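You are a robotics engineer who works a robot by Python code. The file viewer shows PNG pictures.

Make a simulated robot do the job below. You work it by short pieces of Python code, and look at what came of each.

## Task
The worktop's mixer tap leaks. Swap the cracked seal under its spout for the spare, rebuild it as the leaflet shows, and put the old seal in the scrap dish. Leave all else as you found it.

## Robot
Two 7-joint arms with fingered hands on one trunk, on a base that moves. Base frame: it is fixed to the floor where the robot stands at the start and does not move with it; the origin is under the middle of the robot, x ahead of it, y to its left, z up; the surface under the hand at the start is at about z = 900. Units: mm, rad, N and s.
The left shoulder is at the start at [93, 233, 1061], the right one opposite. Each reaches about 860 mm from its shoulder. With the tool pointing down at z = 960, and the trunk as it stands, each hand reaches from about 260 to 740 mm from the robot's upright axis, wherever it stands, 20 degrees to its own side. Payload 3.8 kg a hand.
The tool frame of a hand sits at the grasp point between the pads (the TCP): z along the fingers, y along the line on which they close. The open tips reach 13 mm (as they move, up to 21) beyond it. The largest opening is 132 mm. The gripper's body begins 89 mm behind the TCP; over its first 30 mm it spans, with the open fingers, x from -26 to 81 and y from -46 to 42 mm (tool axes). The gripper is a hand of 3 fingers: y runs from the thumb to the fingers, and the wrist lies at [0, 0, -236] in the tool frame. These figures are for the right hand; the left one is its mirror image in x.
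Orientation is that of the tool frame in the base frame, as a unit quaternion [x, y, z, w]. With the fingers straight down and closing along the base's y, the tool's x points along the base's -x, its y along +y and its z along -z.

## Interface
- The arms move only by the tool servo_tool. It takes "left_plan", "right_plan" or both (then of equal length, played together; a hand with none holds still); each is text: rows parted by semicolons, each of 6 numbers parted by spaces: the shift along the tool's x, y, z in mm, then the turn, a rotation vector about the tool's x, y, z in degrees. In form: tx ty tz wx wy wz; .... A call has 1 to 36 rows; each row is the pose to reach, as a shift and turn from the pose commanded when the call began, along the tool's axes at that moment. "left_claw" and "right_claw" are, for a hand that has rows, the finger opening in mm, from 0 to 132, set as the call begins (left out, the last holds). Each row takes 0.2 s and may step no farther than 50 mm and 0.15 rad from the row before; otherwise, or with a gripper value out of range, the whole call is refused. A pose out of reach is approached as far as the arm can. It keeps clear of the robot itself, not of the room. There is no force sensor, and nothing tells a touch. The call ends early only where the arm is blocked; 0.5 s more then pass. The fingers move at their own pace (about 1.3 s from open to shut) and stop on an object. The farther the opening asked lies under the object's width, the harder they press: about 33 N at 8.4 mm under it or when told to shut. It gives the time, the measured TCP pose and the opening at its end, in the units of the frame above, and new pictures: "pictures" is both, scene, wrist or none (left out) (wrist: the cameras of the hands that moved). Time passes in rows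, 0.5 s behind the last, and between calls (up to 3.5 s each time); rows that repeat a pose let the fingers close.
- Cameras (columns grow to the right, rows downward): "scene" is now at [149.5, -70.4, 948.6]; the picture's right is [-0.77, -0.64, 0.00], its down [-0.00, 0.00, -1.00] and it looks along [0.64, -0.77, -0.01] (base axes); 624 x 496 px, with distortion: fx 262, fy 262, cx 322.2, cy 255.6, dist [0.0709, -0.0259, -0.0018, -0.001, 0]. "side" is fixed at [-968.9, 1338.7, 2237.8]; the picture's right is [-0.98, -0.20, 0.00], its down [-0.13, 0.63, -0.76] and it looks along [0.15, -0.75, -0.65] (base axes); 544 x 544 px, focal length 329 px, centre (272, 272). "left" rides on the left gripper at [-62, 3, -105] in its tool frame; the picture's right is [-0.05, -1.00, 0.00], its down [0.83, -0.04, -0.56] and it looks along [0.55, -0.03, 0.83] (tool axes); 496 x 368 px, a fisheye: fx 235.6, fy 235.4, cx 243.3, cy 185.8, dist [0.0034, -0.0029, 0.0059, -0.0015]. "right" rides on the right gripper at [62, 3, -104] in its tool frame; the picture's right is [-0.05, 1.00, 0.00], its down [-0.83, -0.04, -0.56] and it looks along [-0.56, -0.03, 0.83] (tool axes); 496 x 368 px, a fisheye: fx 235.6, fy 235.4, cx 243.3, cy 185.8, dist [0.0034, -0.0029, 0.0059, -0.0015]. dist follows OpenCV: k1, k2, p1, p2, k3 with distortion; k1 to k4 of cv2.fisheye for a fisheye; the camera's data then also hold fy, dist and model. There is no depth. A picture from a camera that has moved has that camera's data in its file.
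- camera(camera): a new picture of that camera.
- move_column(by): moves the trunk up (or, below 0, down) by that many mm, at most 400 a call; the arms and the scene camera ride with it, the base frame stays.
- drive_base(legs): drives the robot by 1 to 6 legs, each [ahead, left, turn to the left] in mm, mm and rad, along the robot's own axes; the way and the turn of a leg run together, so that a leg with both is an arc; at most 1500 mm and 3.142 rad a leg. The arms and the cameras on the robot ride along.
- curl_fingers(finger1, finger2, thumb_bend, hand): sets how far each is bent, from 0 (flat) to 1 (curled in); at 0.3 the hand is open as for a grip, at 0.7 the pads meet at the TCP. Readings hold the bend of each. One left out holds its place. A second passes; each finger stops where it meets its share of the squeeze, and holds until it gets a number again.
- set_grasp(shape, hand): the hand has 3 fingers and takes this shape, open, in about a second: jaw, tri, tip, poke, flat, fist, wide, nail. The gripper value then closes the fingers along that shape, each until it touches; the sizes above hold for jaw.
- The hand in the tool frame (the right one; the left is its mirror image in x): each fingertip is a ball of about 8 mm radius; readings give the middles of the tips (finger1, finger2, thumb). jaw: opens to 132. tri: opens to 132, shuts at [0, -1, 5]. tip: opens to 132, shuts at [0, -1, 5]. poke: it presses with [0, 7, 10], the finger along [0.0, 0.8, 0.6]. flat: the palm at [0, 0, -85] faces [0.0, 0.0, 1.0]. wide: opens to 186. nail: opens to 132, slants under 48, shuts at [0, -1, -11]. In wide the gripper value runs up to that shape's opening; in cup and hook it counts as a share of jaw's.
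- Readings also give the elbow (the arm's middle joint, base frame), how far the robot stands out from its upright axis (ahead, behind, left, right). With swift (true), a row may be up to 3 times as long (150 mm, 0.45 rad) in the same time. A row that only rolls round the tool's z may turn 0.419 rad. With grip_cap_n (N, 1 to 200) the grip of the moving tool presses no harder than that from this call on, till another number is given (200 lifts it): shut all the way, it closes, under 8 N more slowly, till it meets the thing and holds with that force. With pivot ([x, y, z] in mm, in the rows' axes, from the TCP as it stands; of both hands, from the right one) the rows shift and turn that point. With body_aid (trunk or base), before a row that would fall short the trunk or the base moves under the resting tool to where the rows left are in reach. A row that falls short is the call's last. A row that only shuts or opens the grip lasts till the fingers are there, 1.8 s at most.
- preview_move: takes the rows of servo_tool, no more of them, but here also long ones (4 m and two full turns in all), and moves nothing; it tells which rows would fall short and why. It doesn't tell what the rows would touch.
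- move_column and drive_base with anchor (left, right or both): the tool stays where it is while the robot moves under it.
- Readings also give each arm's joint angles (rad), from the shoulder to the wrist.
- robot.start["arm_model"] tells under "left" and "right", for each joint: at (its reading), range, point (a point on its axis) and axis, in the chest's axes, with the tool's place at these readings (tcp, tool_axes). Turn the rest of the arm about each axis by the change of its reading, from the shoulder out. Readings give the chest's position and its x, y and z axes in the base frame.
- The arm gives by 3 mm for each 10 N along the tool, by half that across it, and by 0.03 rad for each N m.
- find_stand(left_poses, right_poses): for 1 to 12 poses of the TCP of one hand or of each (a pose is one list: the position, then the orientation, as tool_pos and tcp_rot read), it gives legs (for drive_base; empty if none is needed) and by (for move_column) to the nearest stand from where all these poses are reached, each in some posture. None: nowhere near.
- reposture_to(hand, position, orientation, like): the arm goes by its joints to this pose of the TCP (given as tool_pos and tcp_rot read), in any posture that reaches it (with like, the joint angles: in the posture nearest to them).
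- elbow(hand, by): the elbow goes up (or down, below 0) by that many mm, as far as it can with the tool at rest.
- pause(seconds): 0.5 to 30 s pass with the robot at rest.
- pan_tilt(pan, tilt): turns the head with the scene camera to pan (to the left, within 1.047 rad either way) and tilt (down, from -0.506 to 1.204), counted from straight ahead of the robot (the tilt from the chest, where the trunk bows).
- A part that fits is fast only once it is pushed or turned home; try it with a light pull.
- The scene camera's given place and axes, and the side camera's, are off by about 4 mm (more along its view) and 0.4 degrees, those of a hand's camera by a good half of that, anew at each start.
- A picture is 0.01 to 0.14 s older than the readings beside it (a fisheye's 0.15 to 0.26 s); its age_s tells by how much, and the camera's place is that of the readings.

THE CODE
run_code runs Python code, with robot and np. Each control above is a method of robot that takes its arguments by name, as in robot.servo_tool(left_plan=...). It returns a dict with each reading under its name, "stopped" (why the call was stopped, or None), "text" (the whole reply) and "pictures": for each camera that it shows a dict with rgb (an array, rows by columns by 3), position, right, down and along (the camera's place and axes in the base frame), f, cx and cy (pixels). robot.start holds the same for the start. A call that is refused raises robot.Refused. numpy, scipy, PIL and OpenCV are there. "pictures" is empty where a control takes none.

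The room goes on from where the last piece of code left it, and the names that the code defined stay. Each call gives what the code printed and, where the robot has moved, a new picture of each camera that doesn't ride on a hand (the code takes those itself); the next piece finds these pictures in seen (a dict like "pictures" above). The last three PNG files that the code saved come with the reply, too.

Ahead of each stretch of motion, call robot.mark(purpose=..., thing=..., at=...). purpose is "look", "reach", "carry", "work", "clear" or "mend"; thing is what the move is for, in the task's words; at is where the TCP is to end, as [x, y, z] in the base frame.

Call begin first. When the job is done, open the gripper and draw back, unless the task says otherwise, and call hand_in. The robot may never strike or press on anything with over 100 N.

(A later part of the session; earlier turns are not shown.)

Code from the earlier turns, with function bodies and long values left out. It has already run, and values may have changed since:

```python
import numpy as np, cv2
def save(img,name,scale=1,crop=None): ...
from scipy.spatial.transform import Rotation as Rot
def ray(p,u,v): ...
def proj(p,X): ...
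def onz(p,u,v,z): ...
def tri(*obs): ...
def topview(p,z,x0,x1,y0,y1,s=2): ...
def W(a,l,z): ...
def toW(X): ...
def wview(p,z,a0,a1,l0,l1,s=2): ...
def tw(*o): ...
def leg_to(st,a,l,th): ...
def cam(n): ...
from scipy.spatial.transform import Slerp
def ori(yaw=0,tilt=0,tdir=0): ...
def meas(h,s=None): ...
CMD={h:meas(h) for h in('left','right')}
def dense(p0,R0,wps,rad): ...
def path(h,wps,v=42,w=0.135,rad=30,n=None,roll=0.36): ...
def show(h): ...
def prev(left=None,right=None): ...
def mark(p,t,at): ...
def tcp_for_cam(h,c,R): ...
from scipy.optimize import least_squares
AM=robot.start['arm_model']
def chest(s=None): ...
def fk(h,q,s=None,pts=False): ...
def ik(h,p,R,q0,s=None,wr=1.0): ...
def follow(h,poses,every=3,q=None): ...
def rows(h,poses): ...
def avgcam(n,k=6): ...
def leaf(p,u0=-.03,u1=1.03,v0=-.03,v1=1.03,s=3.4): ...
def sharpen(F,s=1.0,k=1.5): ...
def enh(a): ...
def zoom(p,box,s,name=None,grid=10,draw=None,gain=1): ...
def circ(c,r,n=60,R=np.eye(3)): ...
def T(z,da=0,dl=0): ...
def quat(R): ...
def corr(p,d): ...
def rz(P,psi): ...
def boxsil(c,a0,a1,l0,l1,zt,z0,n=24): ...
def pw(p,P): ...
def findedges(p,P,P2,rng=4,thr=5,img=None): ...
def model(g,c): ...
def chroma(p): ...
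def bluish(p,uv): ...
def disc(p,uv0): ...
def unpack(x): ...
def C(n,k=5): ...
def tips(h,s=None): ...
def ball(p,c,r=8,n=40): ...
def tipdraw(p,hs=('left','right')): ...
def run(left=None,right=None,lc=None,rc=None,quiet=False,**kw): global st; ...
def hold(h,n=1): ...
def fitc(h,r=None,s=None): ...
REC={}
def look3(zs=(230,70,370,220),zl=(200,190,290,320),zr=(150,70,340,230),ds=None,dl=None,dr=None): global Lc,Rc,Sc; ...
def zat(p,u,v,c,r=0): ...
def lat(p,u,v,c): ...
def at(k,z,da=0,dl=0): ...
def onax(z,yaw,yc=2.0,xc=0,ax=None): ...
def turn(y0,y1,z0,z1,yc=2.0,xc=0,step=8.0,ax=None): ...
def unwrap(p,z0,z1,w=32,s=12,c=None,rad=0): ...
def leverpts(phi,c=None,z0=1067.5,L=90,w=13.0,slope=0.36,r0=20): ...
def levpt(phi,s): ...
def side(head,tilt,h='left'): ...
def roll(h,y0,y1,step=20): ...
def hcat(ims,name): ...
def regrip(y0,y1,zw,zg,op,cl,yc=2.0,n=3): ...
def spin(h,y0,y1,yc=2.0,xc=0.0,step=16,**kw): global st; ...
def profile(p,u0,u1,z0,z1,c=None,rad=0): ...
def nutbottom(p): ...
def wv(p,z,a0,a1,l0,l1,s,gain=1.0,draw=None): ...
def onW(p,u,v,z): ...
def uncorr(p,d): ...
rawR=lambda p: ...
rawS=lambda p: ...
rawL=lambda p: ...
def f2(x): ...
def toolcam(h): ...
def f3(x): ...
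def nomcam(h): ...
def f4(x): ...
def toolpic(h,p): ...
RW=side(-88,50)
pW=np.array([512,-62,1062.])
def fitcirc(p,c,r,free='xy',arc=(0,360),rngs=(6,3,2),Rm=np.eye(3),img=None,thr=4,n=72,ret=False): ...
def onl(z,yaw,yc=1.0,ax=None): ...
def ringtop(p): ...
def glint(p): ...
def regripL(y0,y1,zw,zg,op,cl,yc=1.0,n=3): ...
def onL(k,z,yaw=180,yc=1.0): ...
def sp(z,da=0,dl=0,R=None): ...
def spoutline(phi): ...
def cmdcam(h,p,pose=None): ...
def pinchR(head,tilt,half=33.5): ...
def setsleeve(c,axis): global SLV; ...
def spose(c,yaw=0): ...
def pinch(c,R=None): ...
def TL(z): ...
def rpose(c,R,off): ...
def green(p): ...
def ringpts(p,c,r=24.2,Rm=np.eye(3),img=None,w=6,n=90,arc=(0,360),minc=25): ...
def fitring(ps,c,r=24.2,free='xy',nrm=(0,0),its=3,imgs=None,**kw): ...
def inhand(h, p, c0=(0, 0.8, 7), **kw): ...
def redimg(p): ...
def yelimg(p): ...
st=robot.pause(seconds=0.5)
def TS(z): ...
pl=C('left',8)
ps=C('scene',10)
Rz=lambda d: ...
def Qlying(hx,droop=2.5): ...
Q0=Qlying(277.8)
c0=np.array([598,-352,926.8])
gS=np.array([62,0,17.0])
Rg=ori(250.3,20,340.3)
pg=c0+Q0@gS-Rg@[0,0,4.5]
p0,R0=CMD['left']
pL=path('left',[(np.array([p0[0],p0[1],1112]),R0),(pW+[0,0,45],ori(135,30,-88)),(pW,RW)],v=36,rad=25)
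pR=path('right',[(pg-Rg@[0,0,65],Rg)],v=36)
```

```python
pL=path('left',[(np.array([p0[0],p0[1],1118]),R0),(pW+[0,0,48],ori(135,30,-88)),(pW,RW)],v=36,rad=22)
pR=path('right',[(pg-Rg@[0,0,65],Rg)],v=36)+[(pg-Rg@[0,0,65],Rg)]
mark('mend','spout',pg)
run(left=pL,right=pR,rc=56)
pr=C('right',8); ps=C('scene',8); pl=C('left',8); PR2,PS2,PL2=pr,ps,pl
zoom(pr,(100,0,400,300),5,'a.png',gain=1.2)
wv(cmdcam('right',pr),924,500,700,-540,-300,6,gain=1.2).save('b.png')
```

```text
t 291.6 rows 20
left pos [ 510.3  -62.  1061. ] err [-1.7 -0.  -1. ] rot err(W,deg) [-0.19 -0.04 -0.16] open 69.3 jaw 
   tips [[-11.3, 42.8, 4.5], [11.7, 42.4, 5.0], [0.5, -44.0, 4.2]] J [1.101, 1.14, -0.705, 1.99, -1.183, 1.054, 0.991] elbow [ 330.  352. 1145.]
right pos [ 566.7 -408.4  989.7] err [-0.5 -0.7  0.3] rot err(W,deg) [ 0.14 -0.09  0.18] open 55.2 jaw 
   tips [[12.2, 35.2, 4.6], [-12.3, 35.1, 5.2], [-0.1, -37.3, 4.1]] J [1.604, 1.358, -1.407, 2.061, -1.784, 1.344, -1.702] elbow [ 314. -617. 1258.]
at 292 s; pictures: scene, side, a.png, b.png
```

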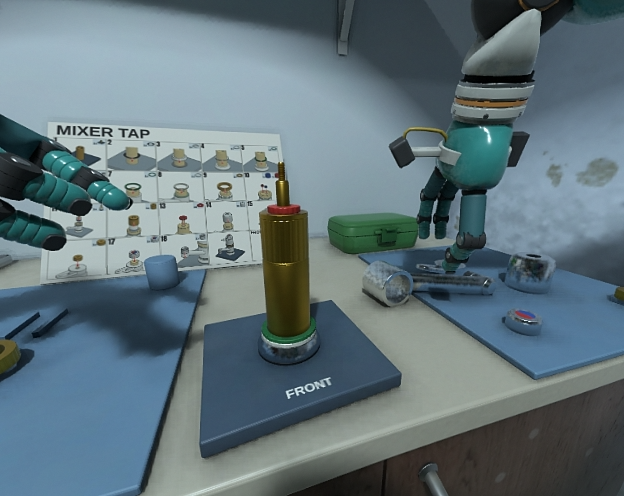

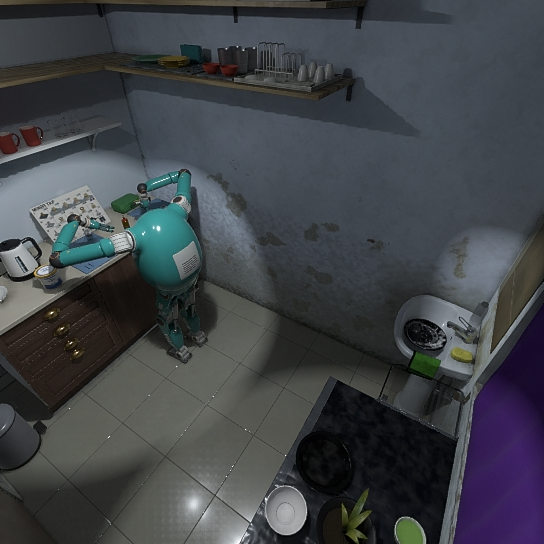

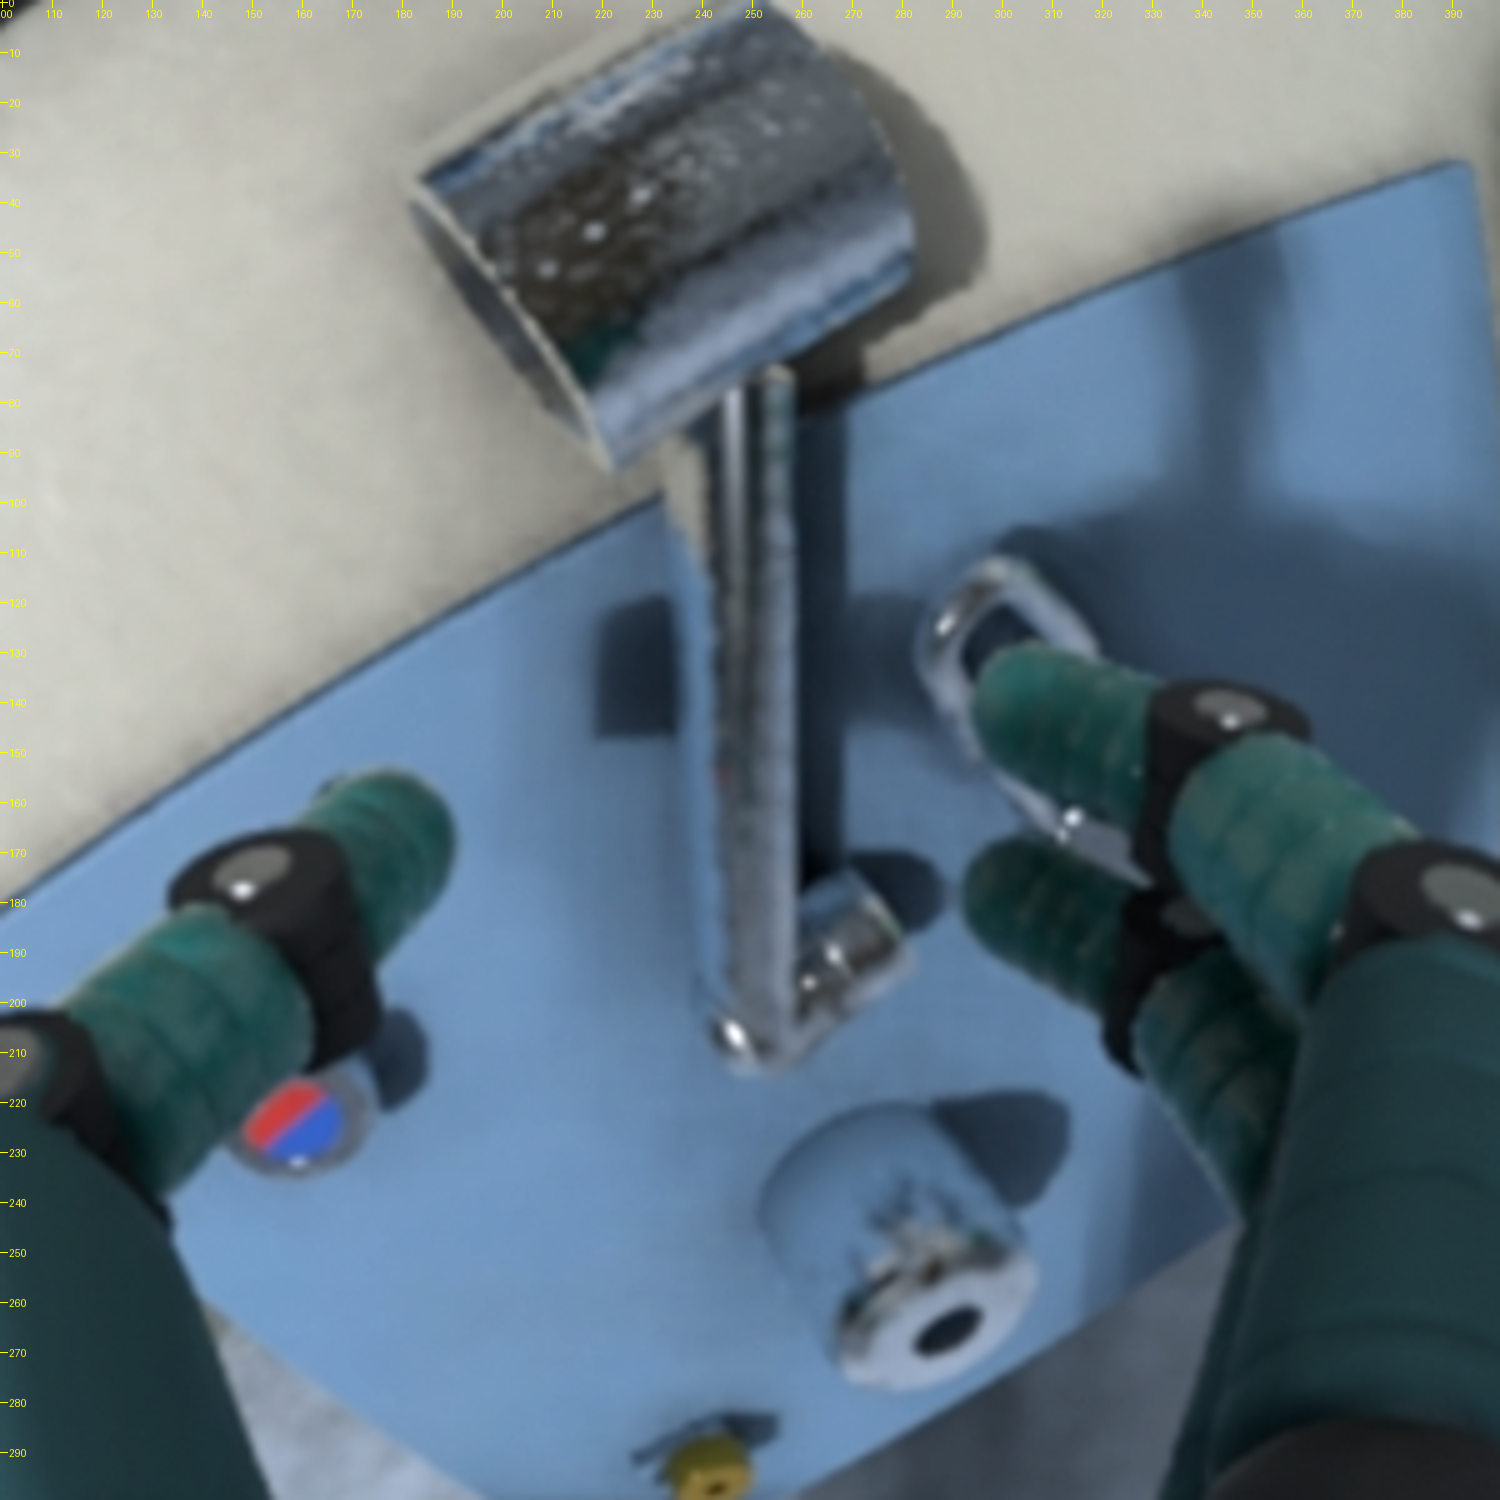

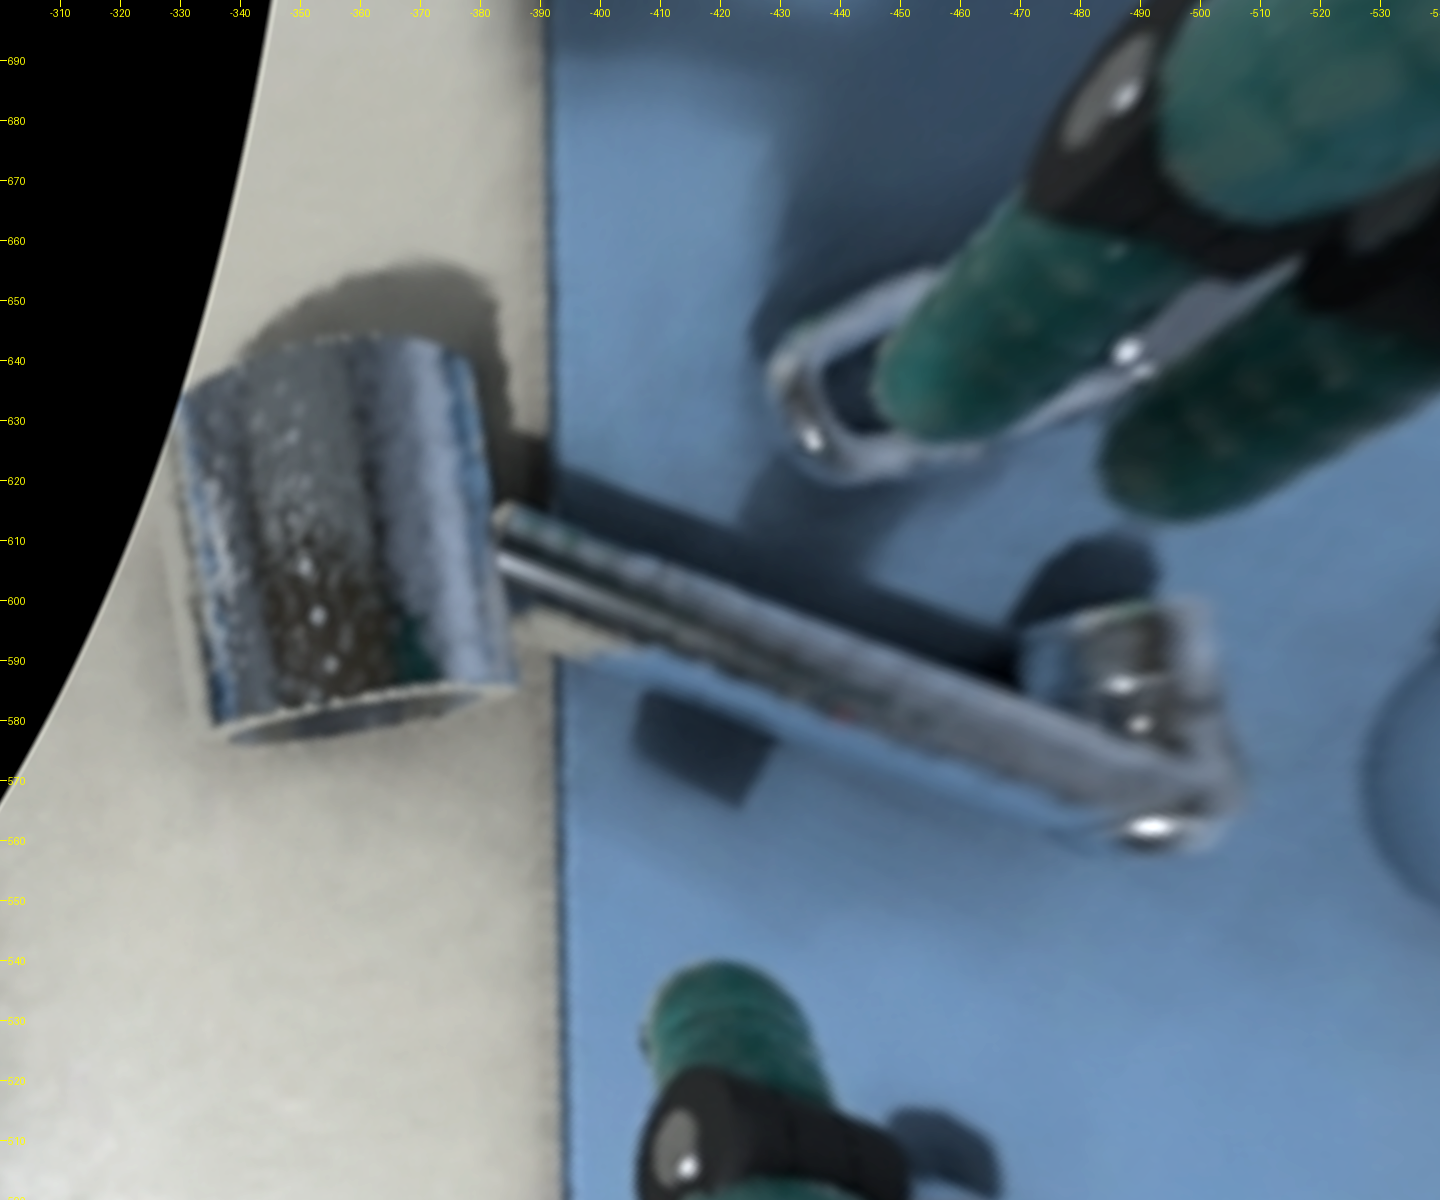

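```python
SM=dict(hs=25.5,rs=26.5,z0=-9.0,sl=27.5,rt=10.5,Rh=135.0,rh=12.0,za=28.0,zb=66.0)
def cylsil(p,A,B,r,t0=0,t1=1,n=14):
    o=toW(p['position']); d=(B-A)/np.linalg.norm(B-A); out=[]
    w=o-A; w=w-d*(w@d); D=np.linalg.norm(w); w/=D; e=np.cross(d,w)
    for sg in(1,-1):
        off=w*r*r/D+sg*e*r*np.sqrt(1-r*r/D/D); P=A+np.linspace(t0,t1,n)[:,None]*(B-A)+off; out.append((P,P+d*.1))
    return out
def spoutlines(p,c,Q,m=None,parts='setb'):
    m=m or SM; F=lambda x,z:c+Q@[x,0,z]; L=[]; tz=lambda x:m['z0']+x*np.tan(np.radians(m['sl']))
    if 's' in parts: L+=cylsil(p,F(0,-m['hs']),F(0,m['hs']),m['rs'],.1,.9)
    if 't' in parts: L+=cylsil(p,F(42,tz(42)),F(115,tz(115)),m['rt'])
    if 'h' in parts: L+=cylsil(p,F(m['Rh'],m['za']),F(m['Rh'],m['zb']),m['rh'])
    for k,z in(('e',m['hs']),('b',-m['hs'])):
        if k in parts:
            t=np.linspace(0,2*np.pi,48,endpoint=False); f=lambda t:c+np.stack([m['rs']*np.cos(t),m['rs']*np.sin(t),0*t+z],-1)@Q.T
            o=Q.T@(toW(p['position'])-c)
            if o[2]*np.sign(z)<abs(z): t=t[np.cos(t)*o[0]+np.sin(t)*o[1]>m['rs']]
            if len(t): L.append((f(t),f(t+.01)))
    return L
def spoutdraw(p,c,Q,m=None,col='red'): return [(P,col) for P,_ in spoutlines(p,c,Q,m,'setbh')]
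def fitspout(ps,c,Q,m=None,fm=(),rngs=(5,3,2),parts='setb',thr=5,masks=None,prior=0.02):
    m=dict(m or SM); c=np.array(c,float)
    def up(v):
        mm=dict(m); mm.update({k:m[k]+x for k,x in zip(fm,v[6:])}); return c+v[:3],Rot.from_rotvec(np.radians(v[3:6])).as_matrix()@Q,mm
    v=np.zeros(6+len(fm))
    for rg in rngs:
        cc,QQ,mm=up(v); E=[]; LOC=[]
        for i,p in enumerate(ps):
            L=spoutlines(p,cc,QQ,mm,parts); P=np.vstack([a for a,b in L]); P2=np.vstack([b for a,b in L]); uv,nn,ok=findedges(p,P,P2,rg,thr)
            if masks and masks[i] is not None: ok&=masks[i](uv)
            E.append((uv,nn,ok,len(P)))
        def f(v):
            c2,Q2,m2=up(v); o=[]
            for p,(uv,nn,ok,N) in zip(ps,E):
                P=np.vstack([a for a,b in spoutlines(p,c2,Q2,m2,parts)])
                if len(P)!=N: o.append(np.zeros(ok.sum())); continue
                o.append(((pw(p,P[ok])-uv[ok])*nn[ok]).sum(1))
            return np.r_[np.concatenate(o),prior*v]
        s=least_squares(f,v,loss='cauchy',f_scale=.4); v=s.x
    cc,QQ,mm=up(v); return cc,QQ,mm,[int(e[2].sum()) for e in E],round(float(np.median(abs(s.fun))),2)
qr=cmdcam('right',PR2)
c1=np.array([606,-355,926.8]); Q1=Qlying(277.5)
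zoom(qr,(160,0,320,230),7,'a.png',gain=1.2,draw=spoutdraw(qr,c1,Q1))
zoom(PS2,(350,245,510,325),11,'b.png',gain=1.2,draw=spoutdraw(PS2,c1,Q1))
```

```text
at 292 s; pictures: a.png, b.png
```

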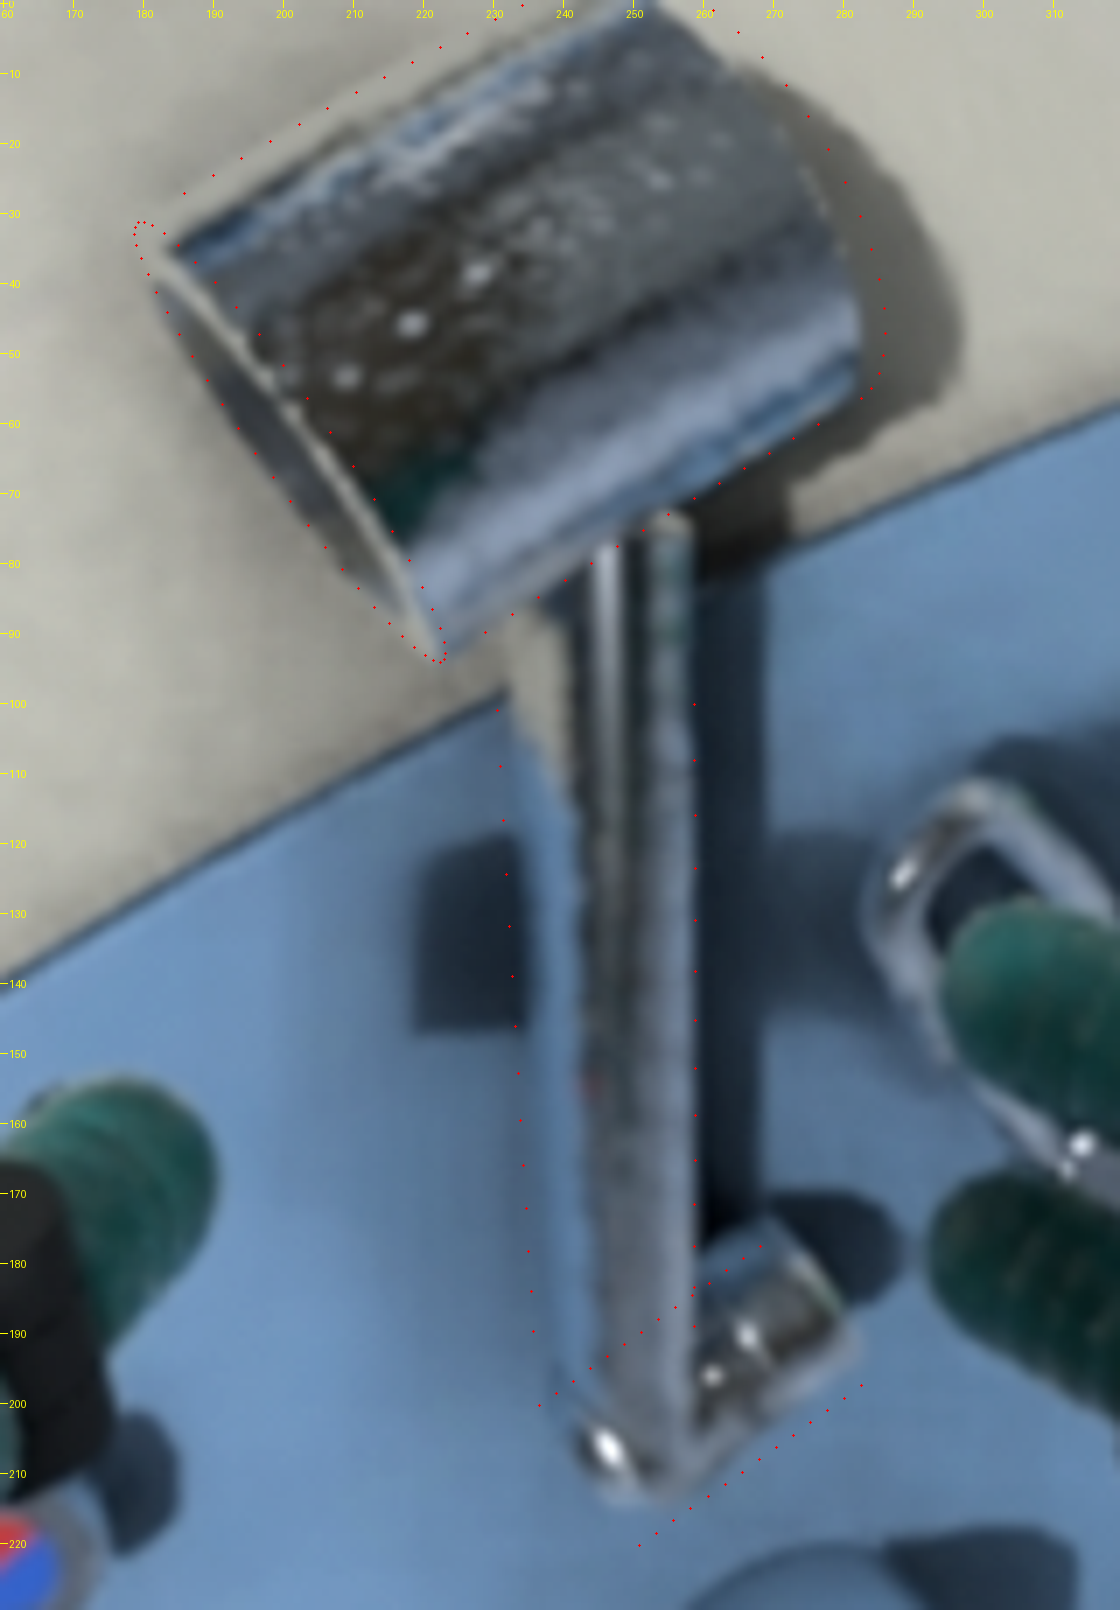

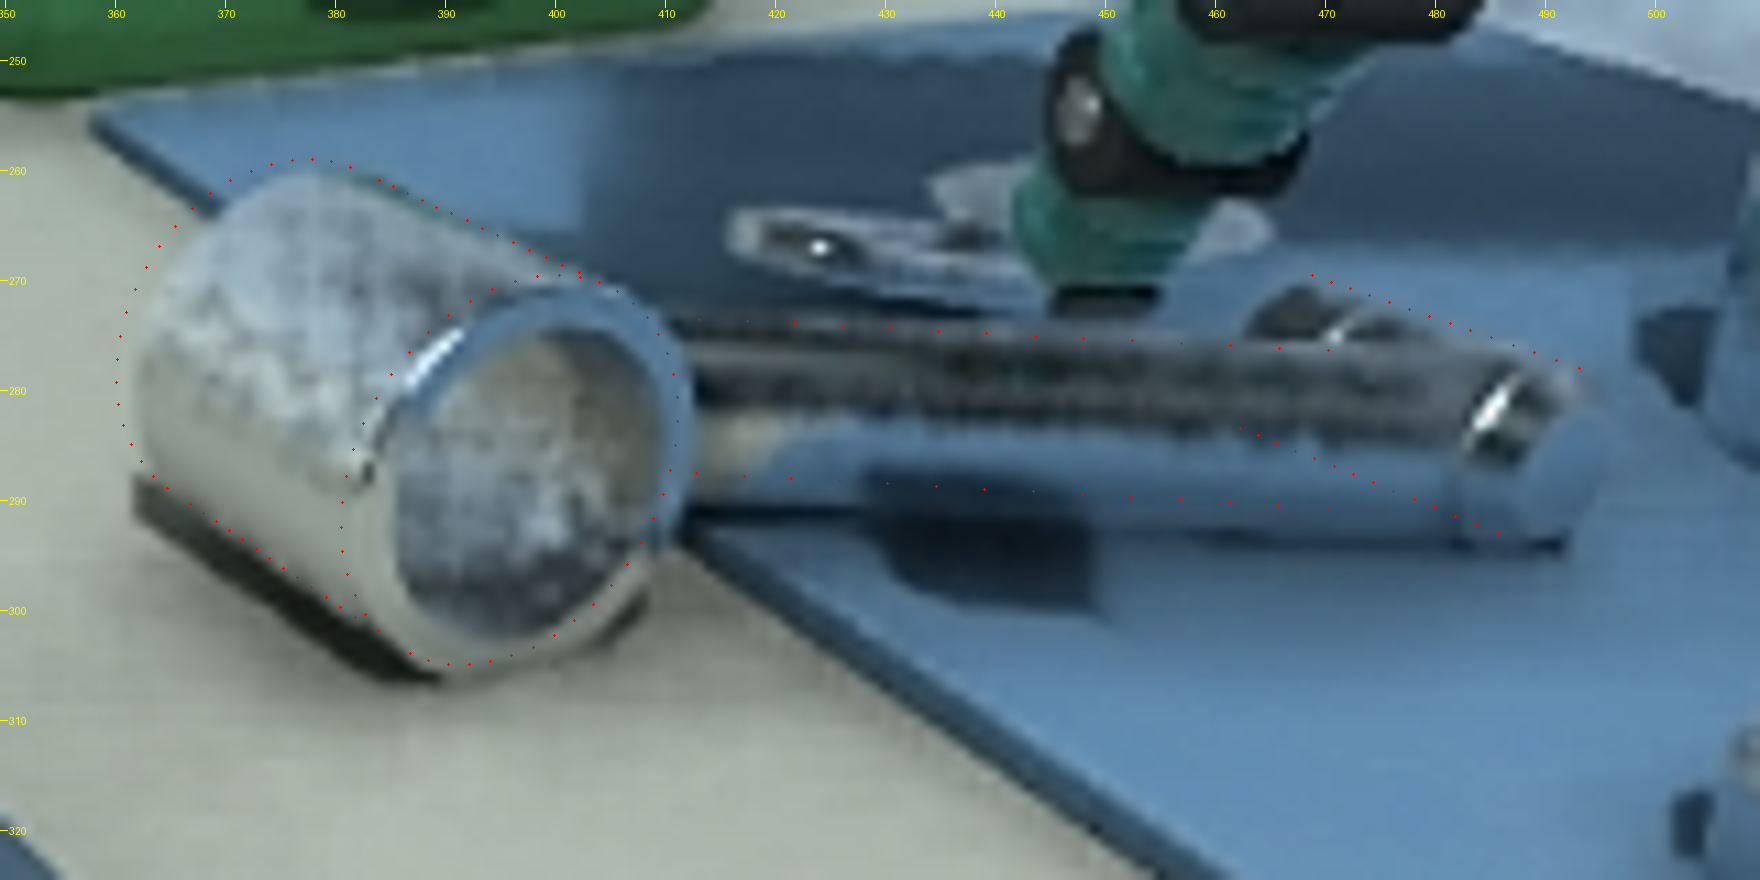

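```python
c1=np.array([606,-355.3,926.8]); Q1=Qlying(277.5,3.3); SM.update(rt=9.3,Rh=131,z0=-9.8,hs=25)
gS=np.array([56,0,SM['z0']+56*np.tan(np.radians(27.5))])
td=Q1@[np.cos(np.radians(27.5)),0,np.sin(np.radians(27.5))]
Rg0=np.stack([-td,np.cross(-Q1[:,1],-td),-Q1[:,1]],1)
Rg=Rg0@Rot.from_euler('x',-12,degrees=True).as_matrix()
print(np.round(Rg,2),np.linalg.det(Rg))
G=c1+Q1@gS; pg=G-Rg@[0,-0.3,4.5]; print(G,pg)
pR=path('right',[(pg-Rg@[0,0,28],Rg),(pg,Rg,10)],v=16,rad=12)
print(np.round([p for p,R in pR]))
for p,R in pR[-1:]:
    print(np.round(p+np.array([[12,25,5],[-12,25,5],[0,-26,4]])@R.T))
```

```text
[[ 0.34  0.92  0.19]
 [ 0.94 -0.35 -0.02]
 [ 0.05  0.18 -0.98]] 0.9999999999999999
[ 594.111 -413.255  923.576] [ 593.541 -413.29   928.05 ]
[[ 571. -408.  984.]
 [ 578. -410.  972.]
 [ 585. -412.  960.]
 [ 589. -413.  950.]
 [ 591. -413.  941.]
 [ 593. -413.  932.]
 [ 594. -413.  928.]]
[[ 622. -411.  928.]
 [ 613. -433.  927.]
 [ 570. -404.  919.]]
at 292 s; pictures: none, as the robot has not moved
```

```python
run(right=pR+[pR[-1]],rc=34)
pr=C('right',6); ps=C('scene',6)
qr=cmdcam('right',pr); print(tips('right'))
zoom(qr,(140,0,360,290),5,'a.png',gain=1.3,draw=spoutdraw(qr,c1,Q1)+[(ball(qr,c),'yellow') for c in tips('right')])
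zoom(ps,(350,225,510,325),11,'b.png',gain=1.2,draw=spoutdraw(ps,c1,Q1)+[(ball(ps,c),'yellow') for c in tips('right')])
```

```text
t 293.3 rows 8
right pos [ 592.9 -413.1  928.7] err [-0.7  0.2  0.6] rot err(W,deg) [ 0.15 -0.12 -0.07] open 34.4 jaw 
   tips [[12.7, 25.1, 5.1], [-12.2, 25.2, 4.7], [0.5, -25.5, 3.9]] J [1.491, 1.262, -1.415, 1.798, -1.66, 1.237, -1.899] elbow [ 333. -612. 1224.]
[[ 621.268 -409.96   928.964]
 [ 612.737 -433.338  928.024]
 [ 570.309 -403.814  920.244]]
at 293 s; pictures: scene, side, a.png, b.png
```

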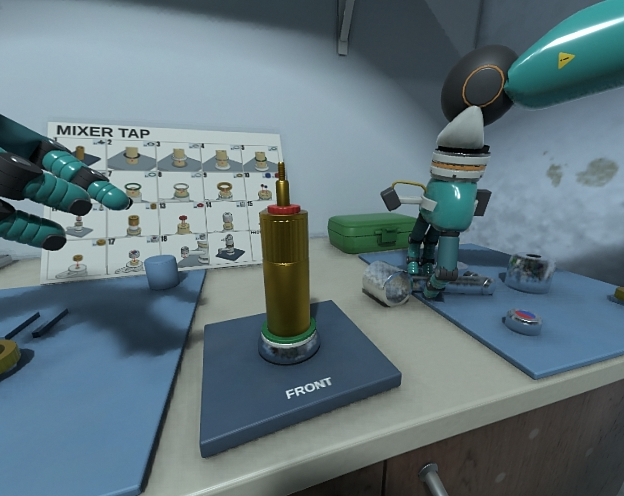

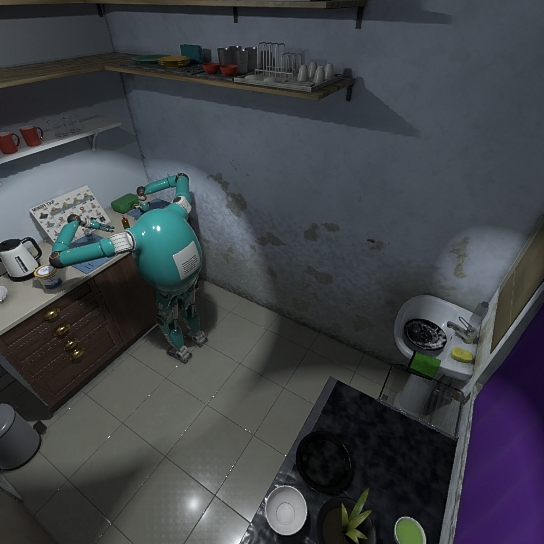

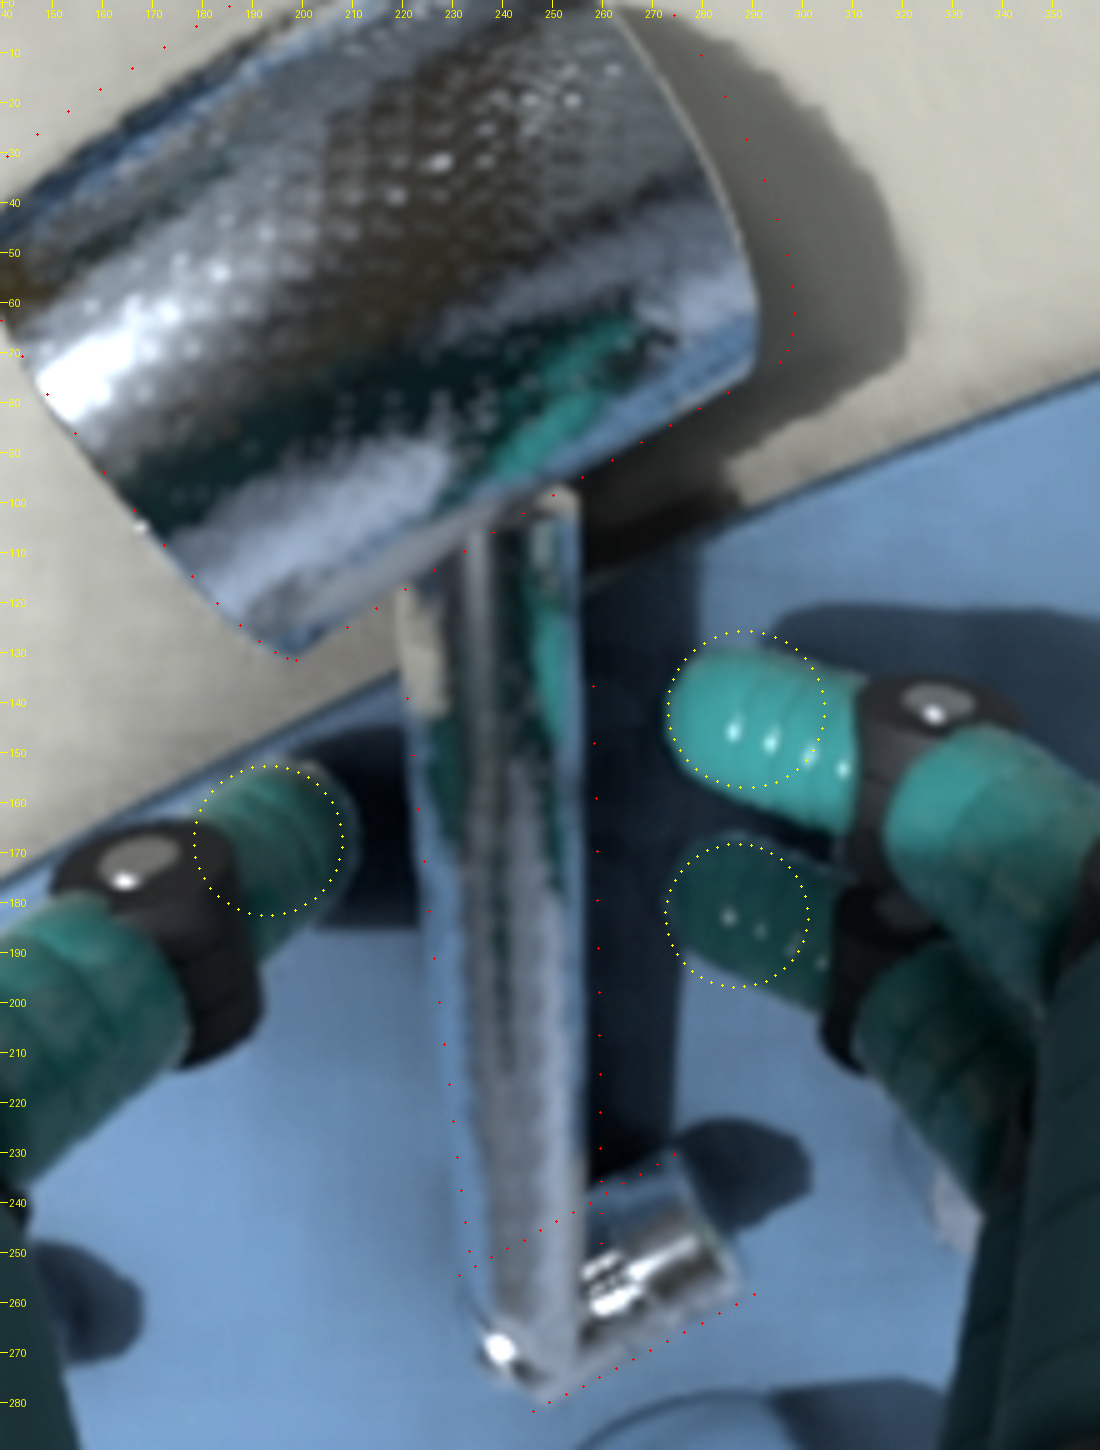

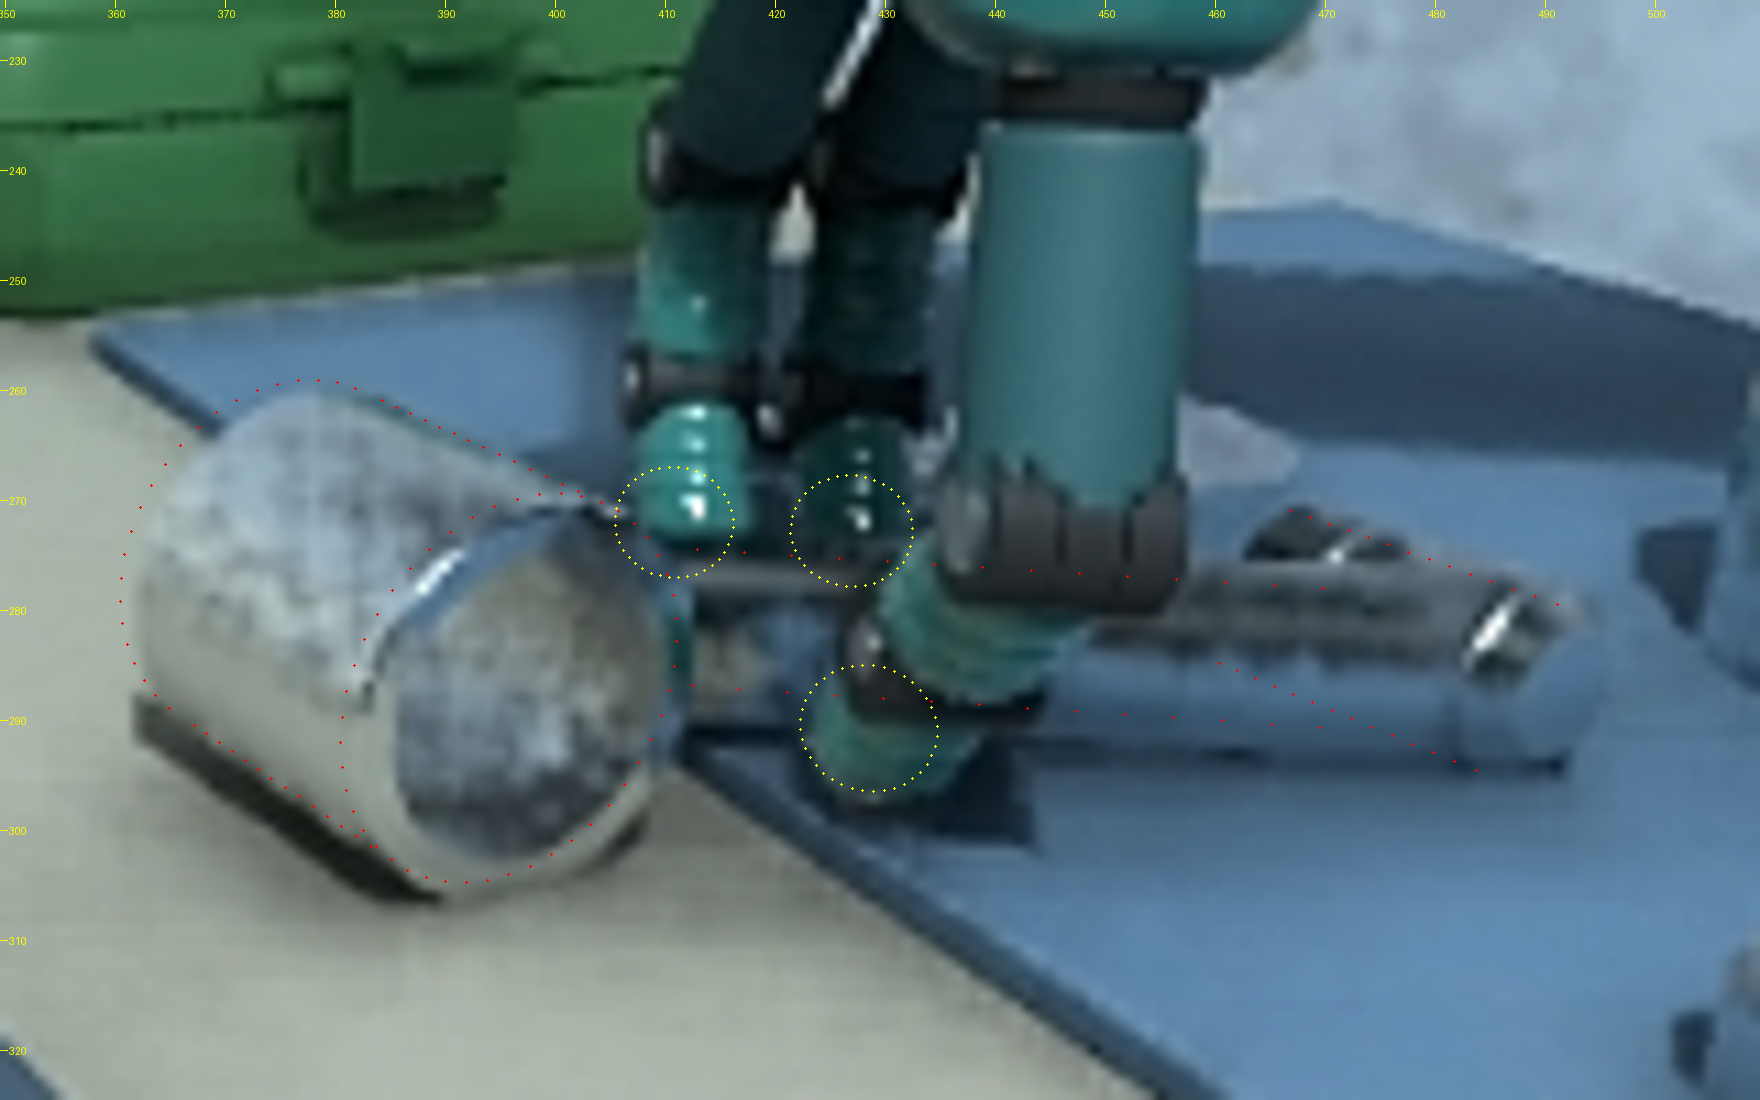

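```python
pg=pg+Rg@[0,-1.3,1.3]
run(right=[(pg,Rg)]*5,rc=6)
pr=C('right',6); qr=cmdcam('right',pr); REC['spout_re']=dict(cmd=CMD['right'],R=pr,S=C('scene',6))
a1=zoom(qr,(140,0,360,290),4,gain=1.3)
mark('carry','spout',T(980)+[-56,0,0])
run(right=[(pg+[0,0,z],Rg) for z in (3,10,20,30,34,35)])
pr=C('right',6); ps=C('scene',6)
hcat([a1,zoom(pr,(140,0,360,290),4,gain=1.3)],'a.png')
zoom(ps,(350,200,510,325),11,'b.png',gain=1.2)
```

```text
t 295.0 rows 5
right pos [ 592.4 -413.5  926.1] err [-0.2 -0.6 -0.4] rot err(W,deg) [ 0.15 -0.12 -0.07] open 19.8 jaw 
   tips [[11.6, 15.7, 3.0], [-12.7, 15.7, 4.2], [0.7, -15.0, 1.4]] J [1.485, 1.262, -1.417, 1.801, -1.665, 1.232, -1.897] elbow [ 333. -609. 1221.]
t 297.0 rows 6
right pos [ 592.7 -411.9  960.7] err [ 0.1  1.  -0.8] rot err(W,deg) [ 0.15 -0.12 -0.07] open 19.6 jaw 
   tips [[11.6, 15.7, 3.0], [-12.7, 15.7, 4.2], [0.7, -15.0, 1.4]] J [1.534, 1.286, -1.382, 1.81, -1.613, 1.297, -1.911] elbow [ 329. -607. 1237.]
at 297 s; pictures: scene, side, a.png, b.png
```

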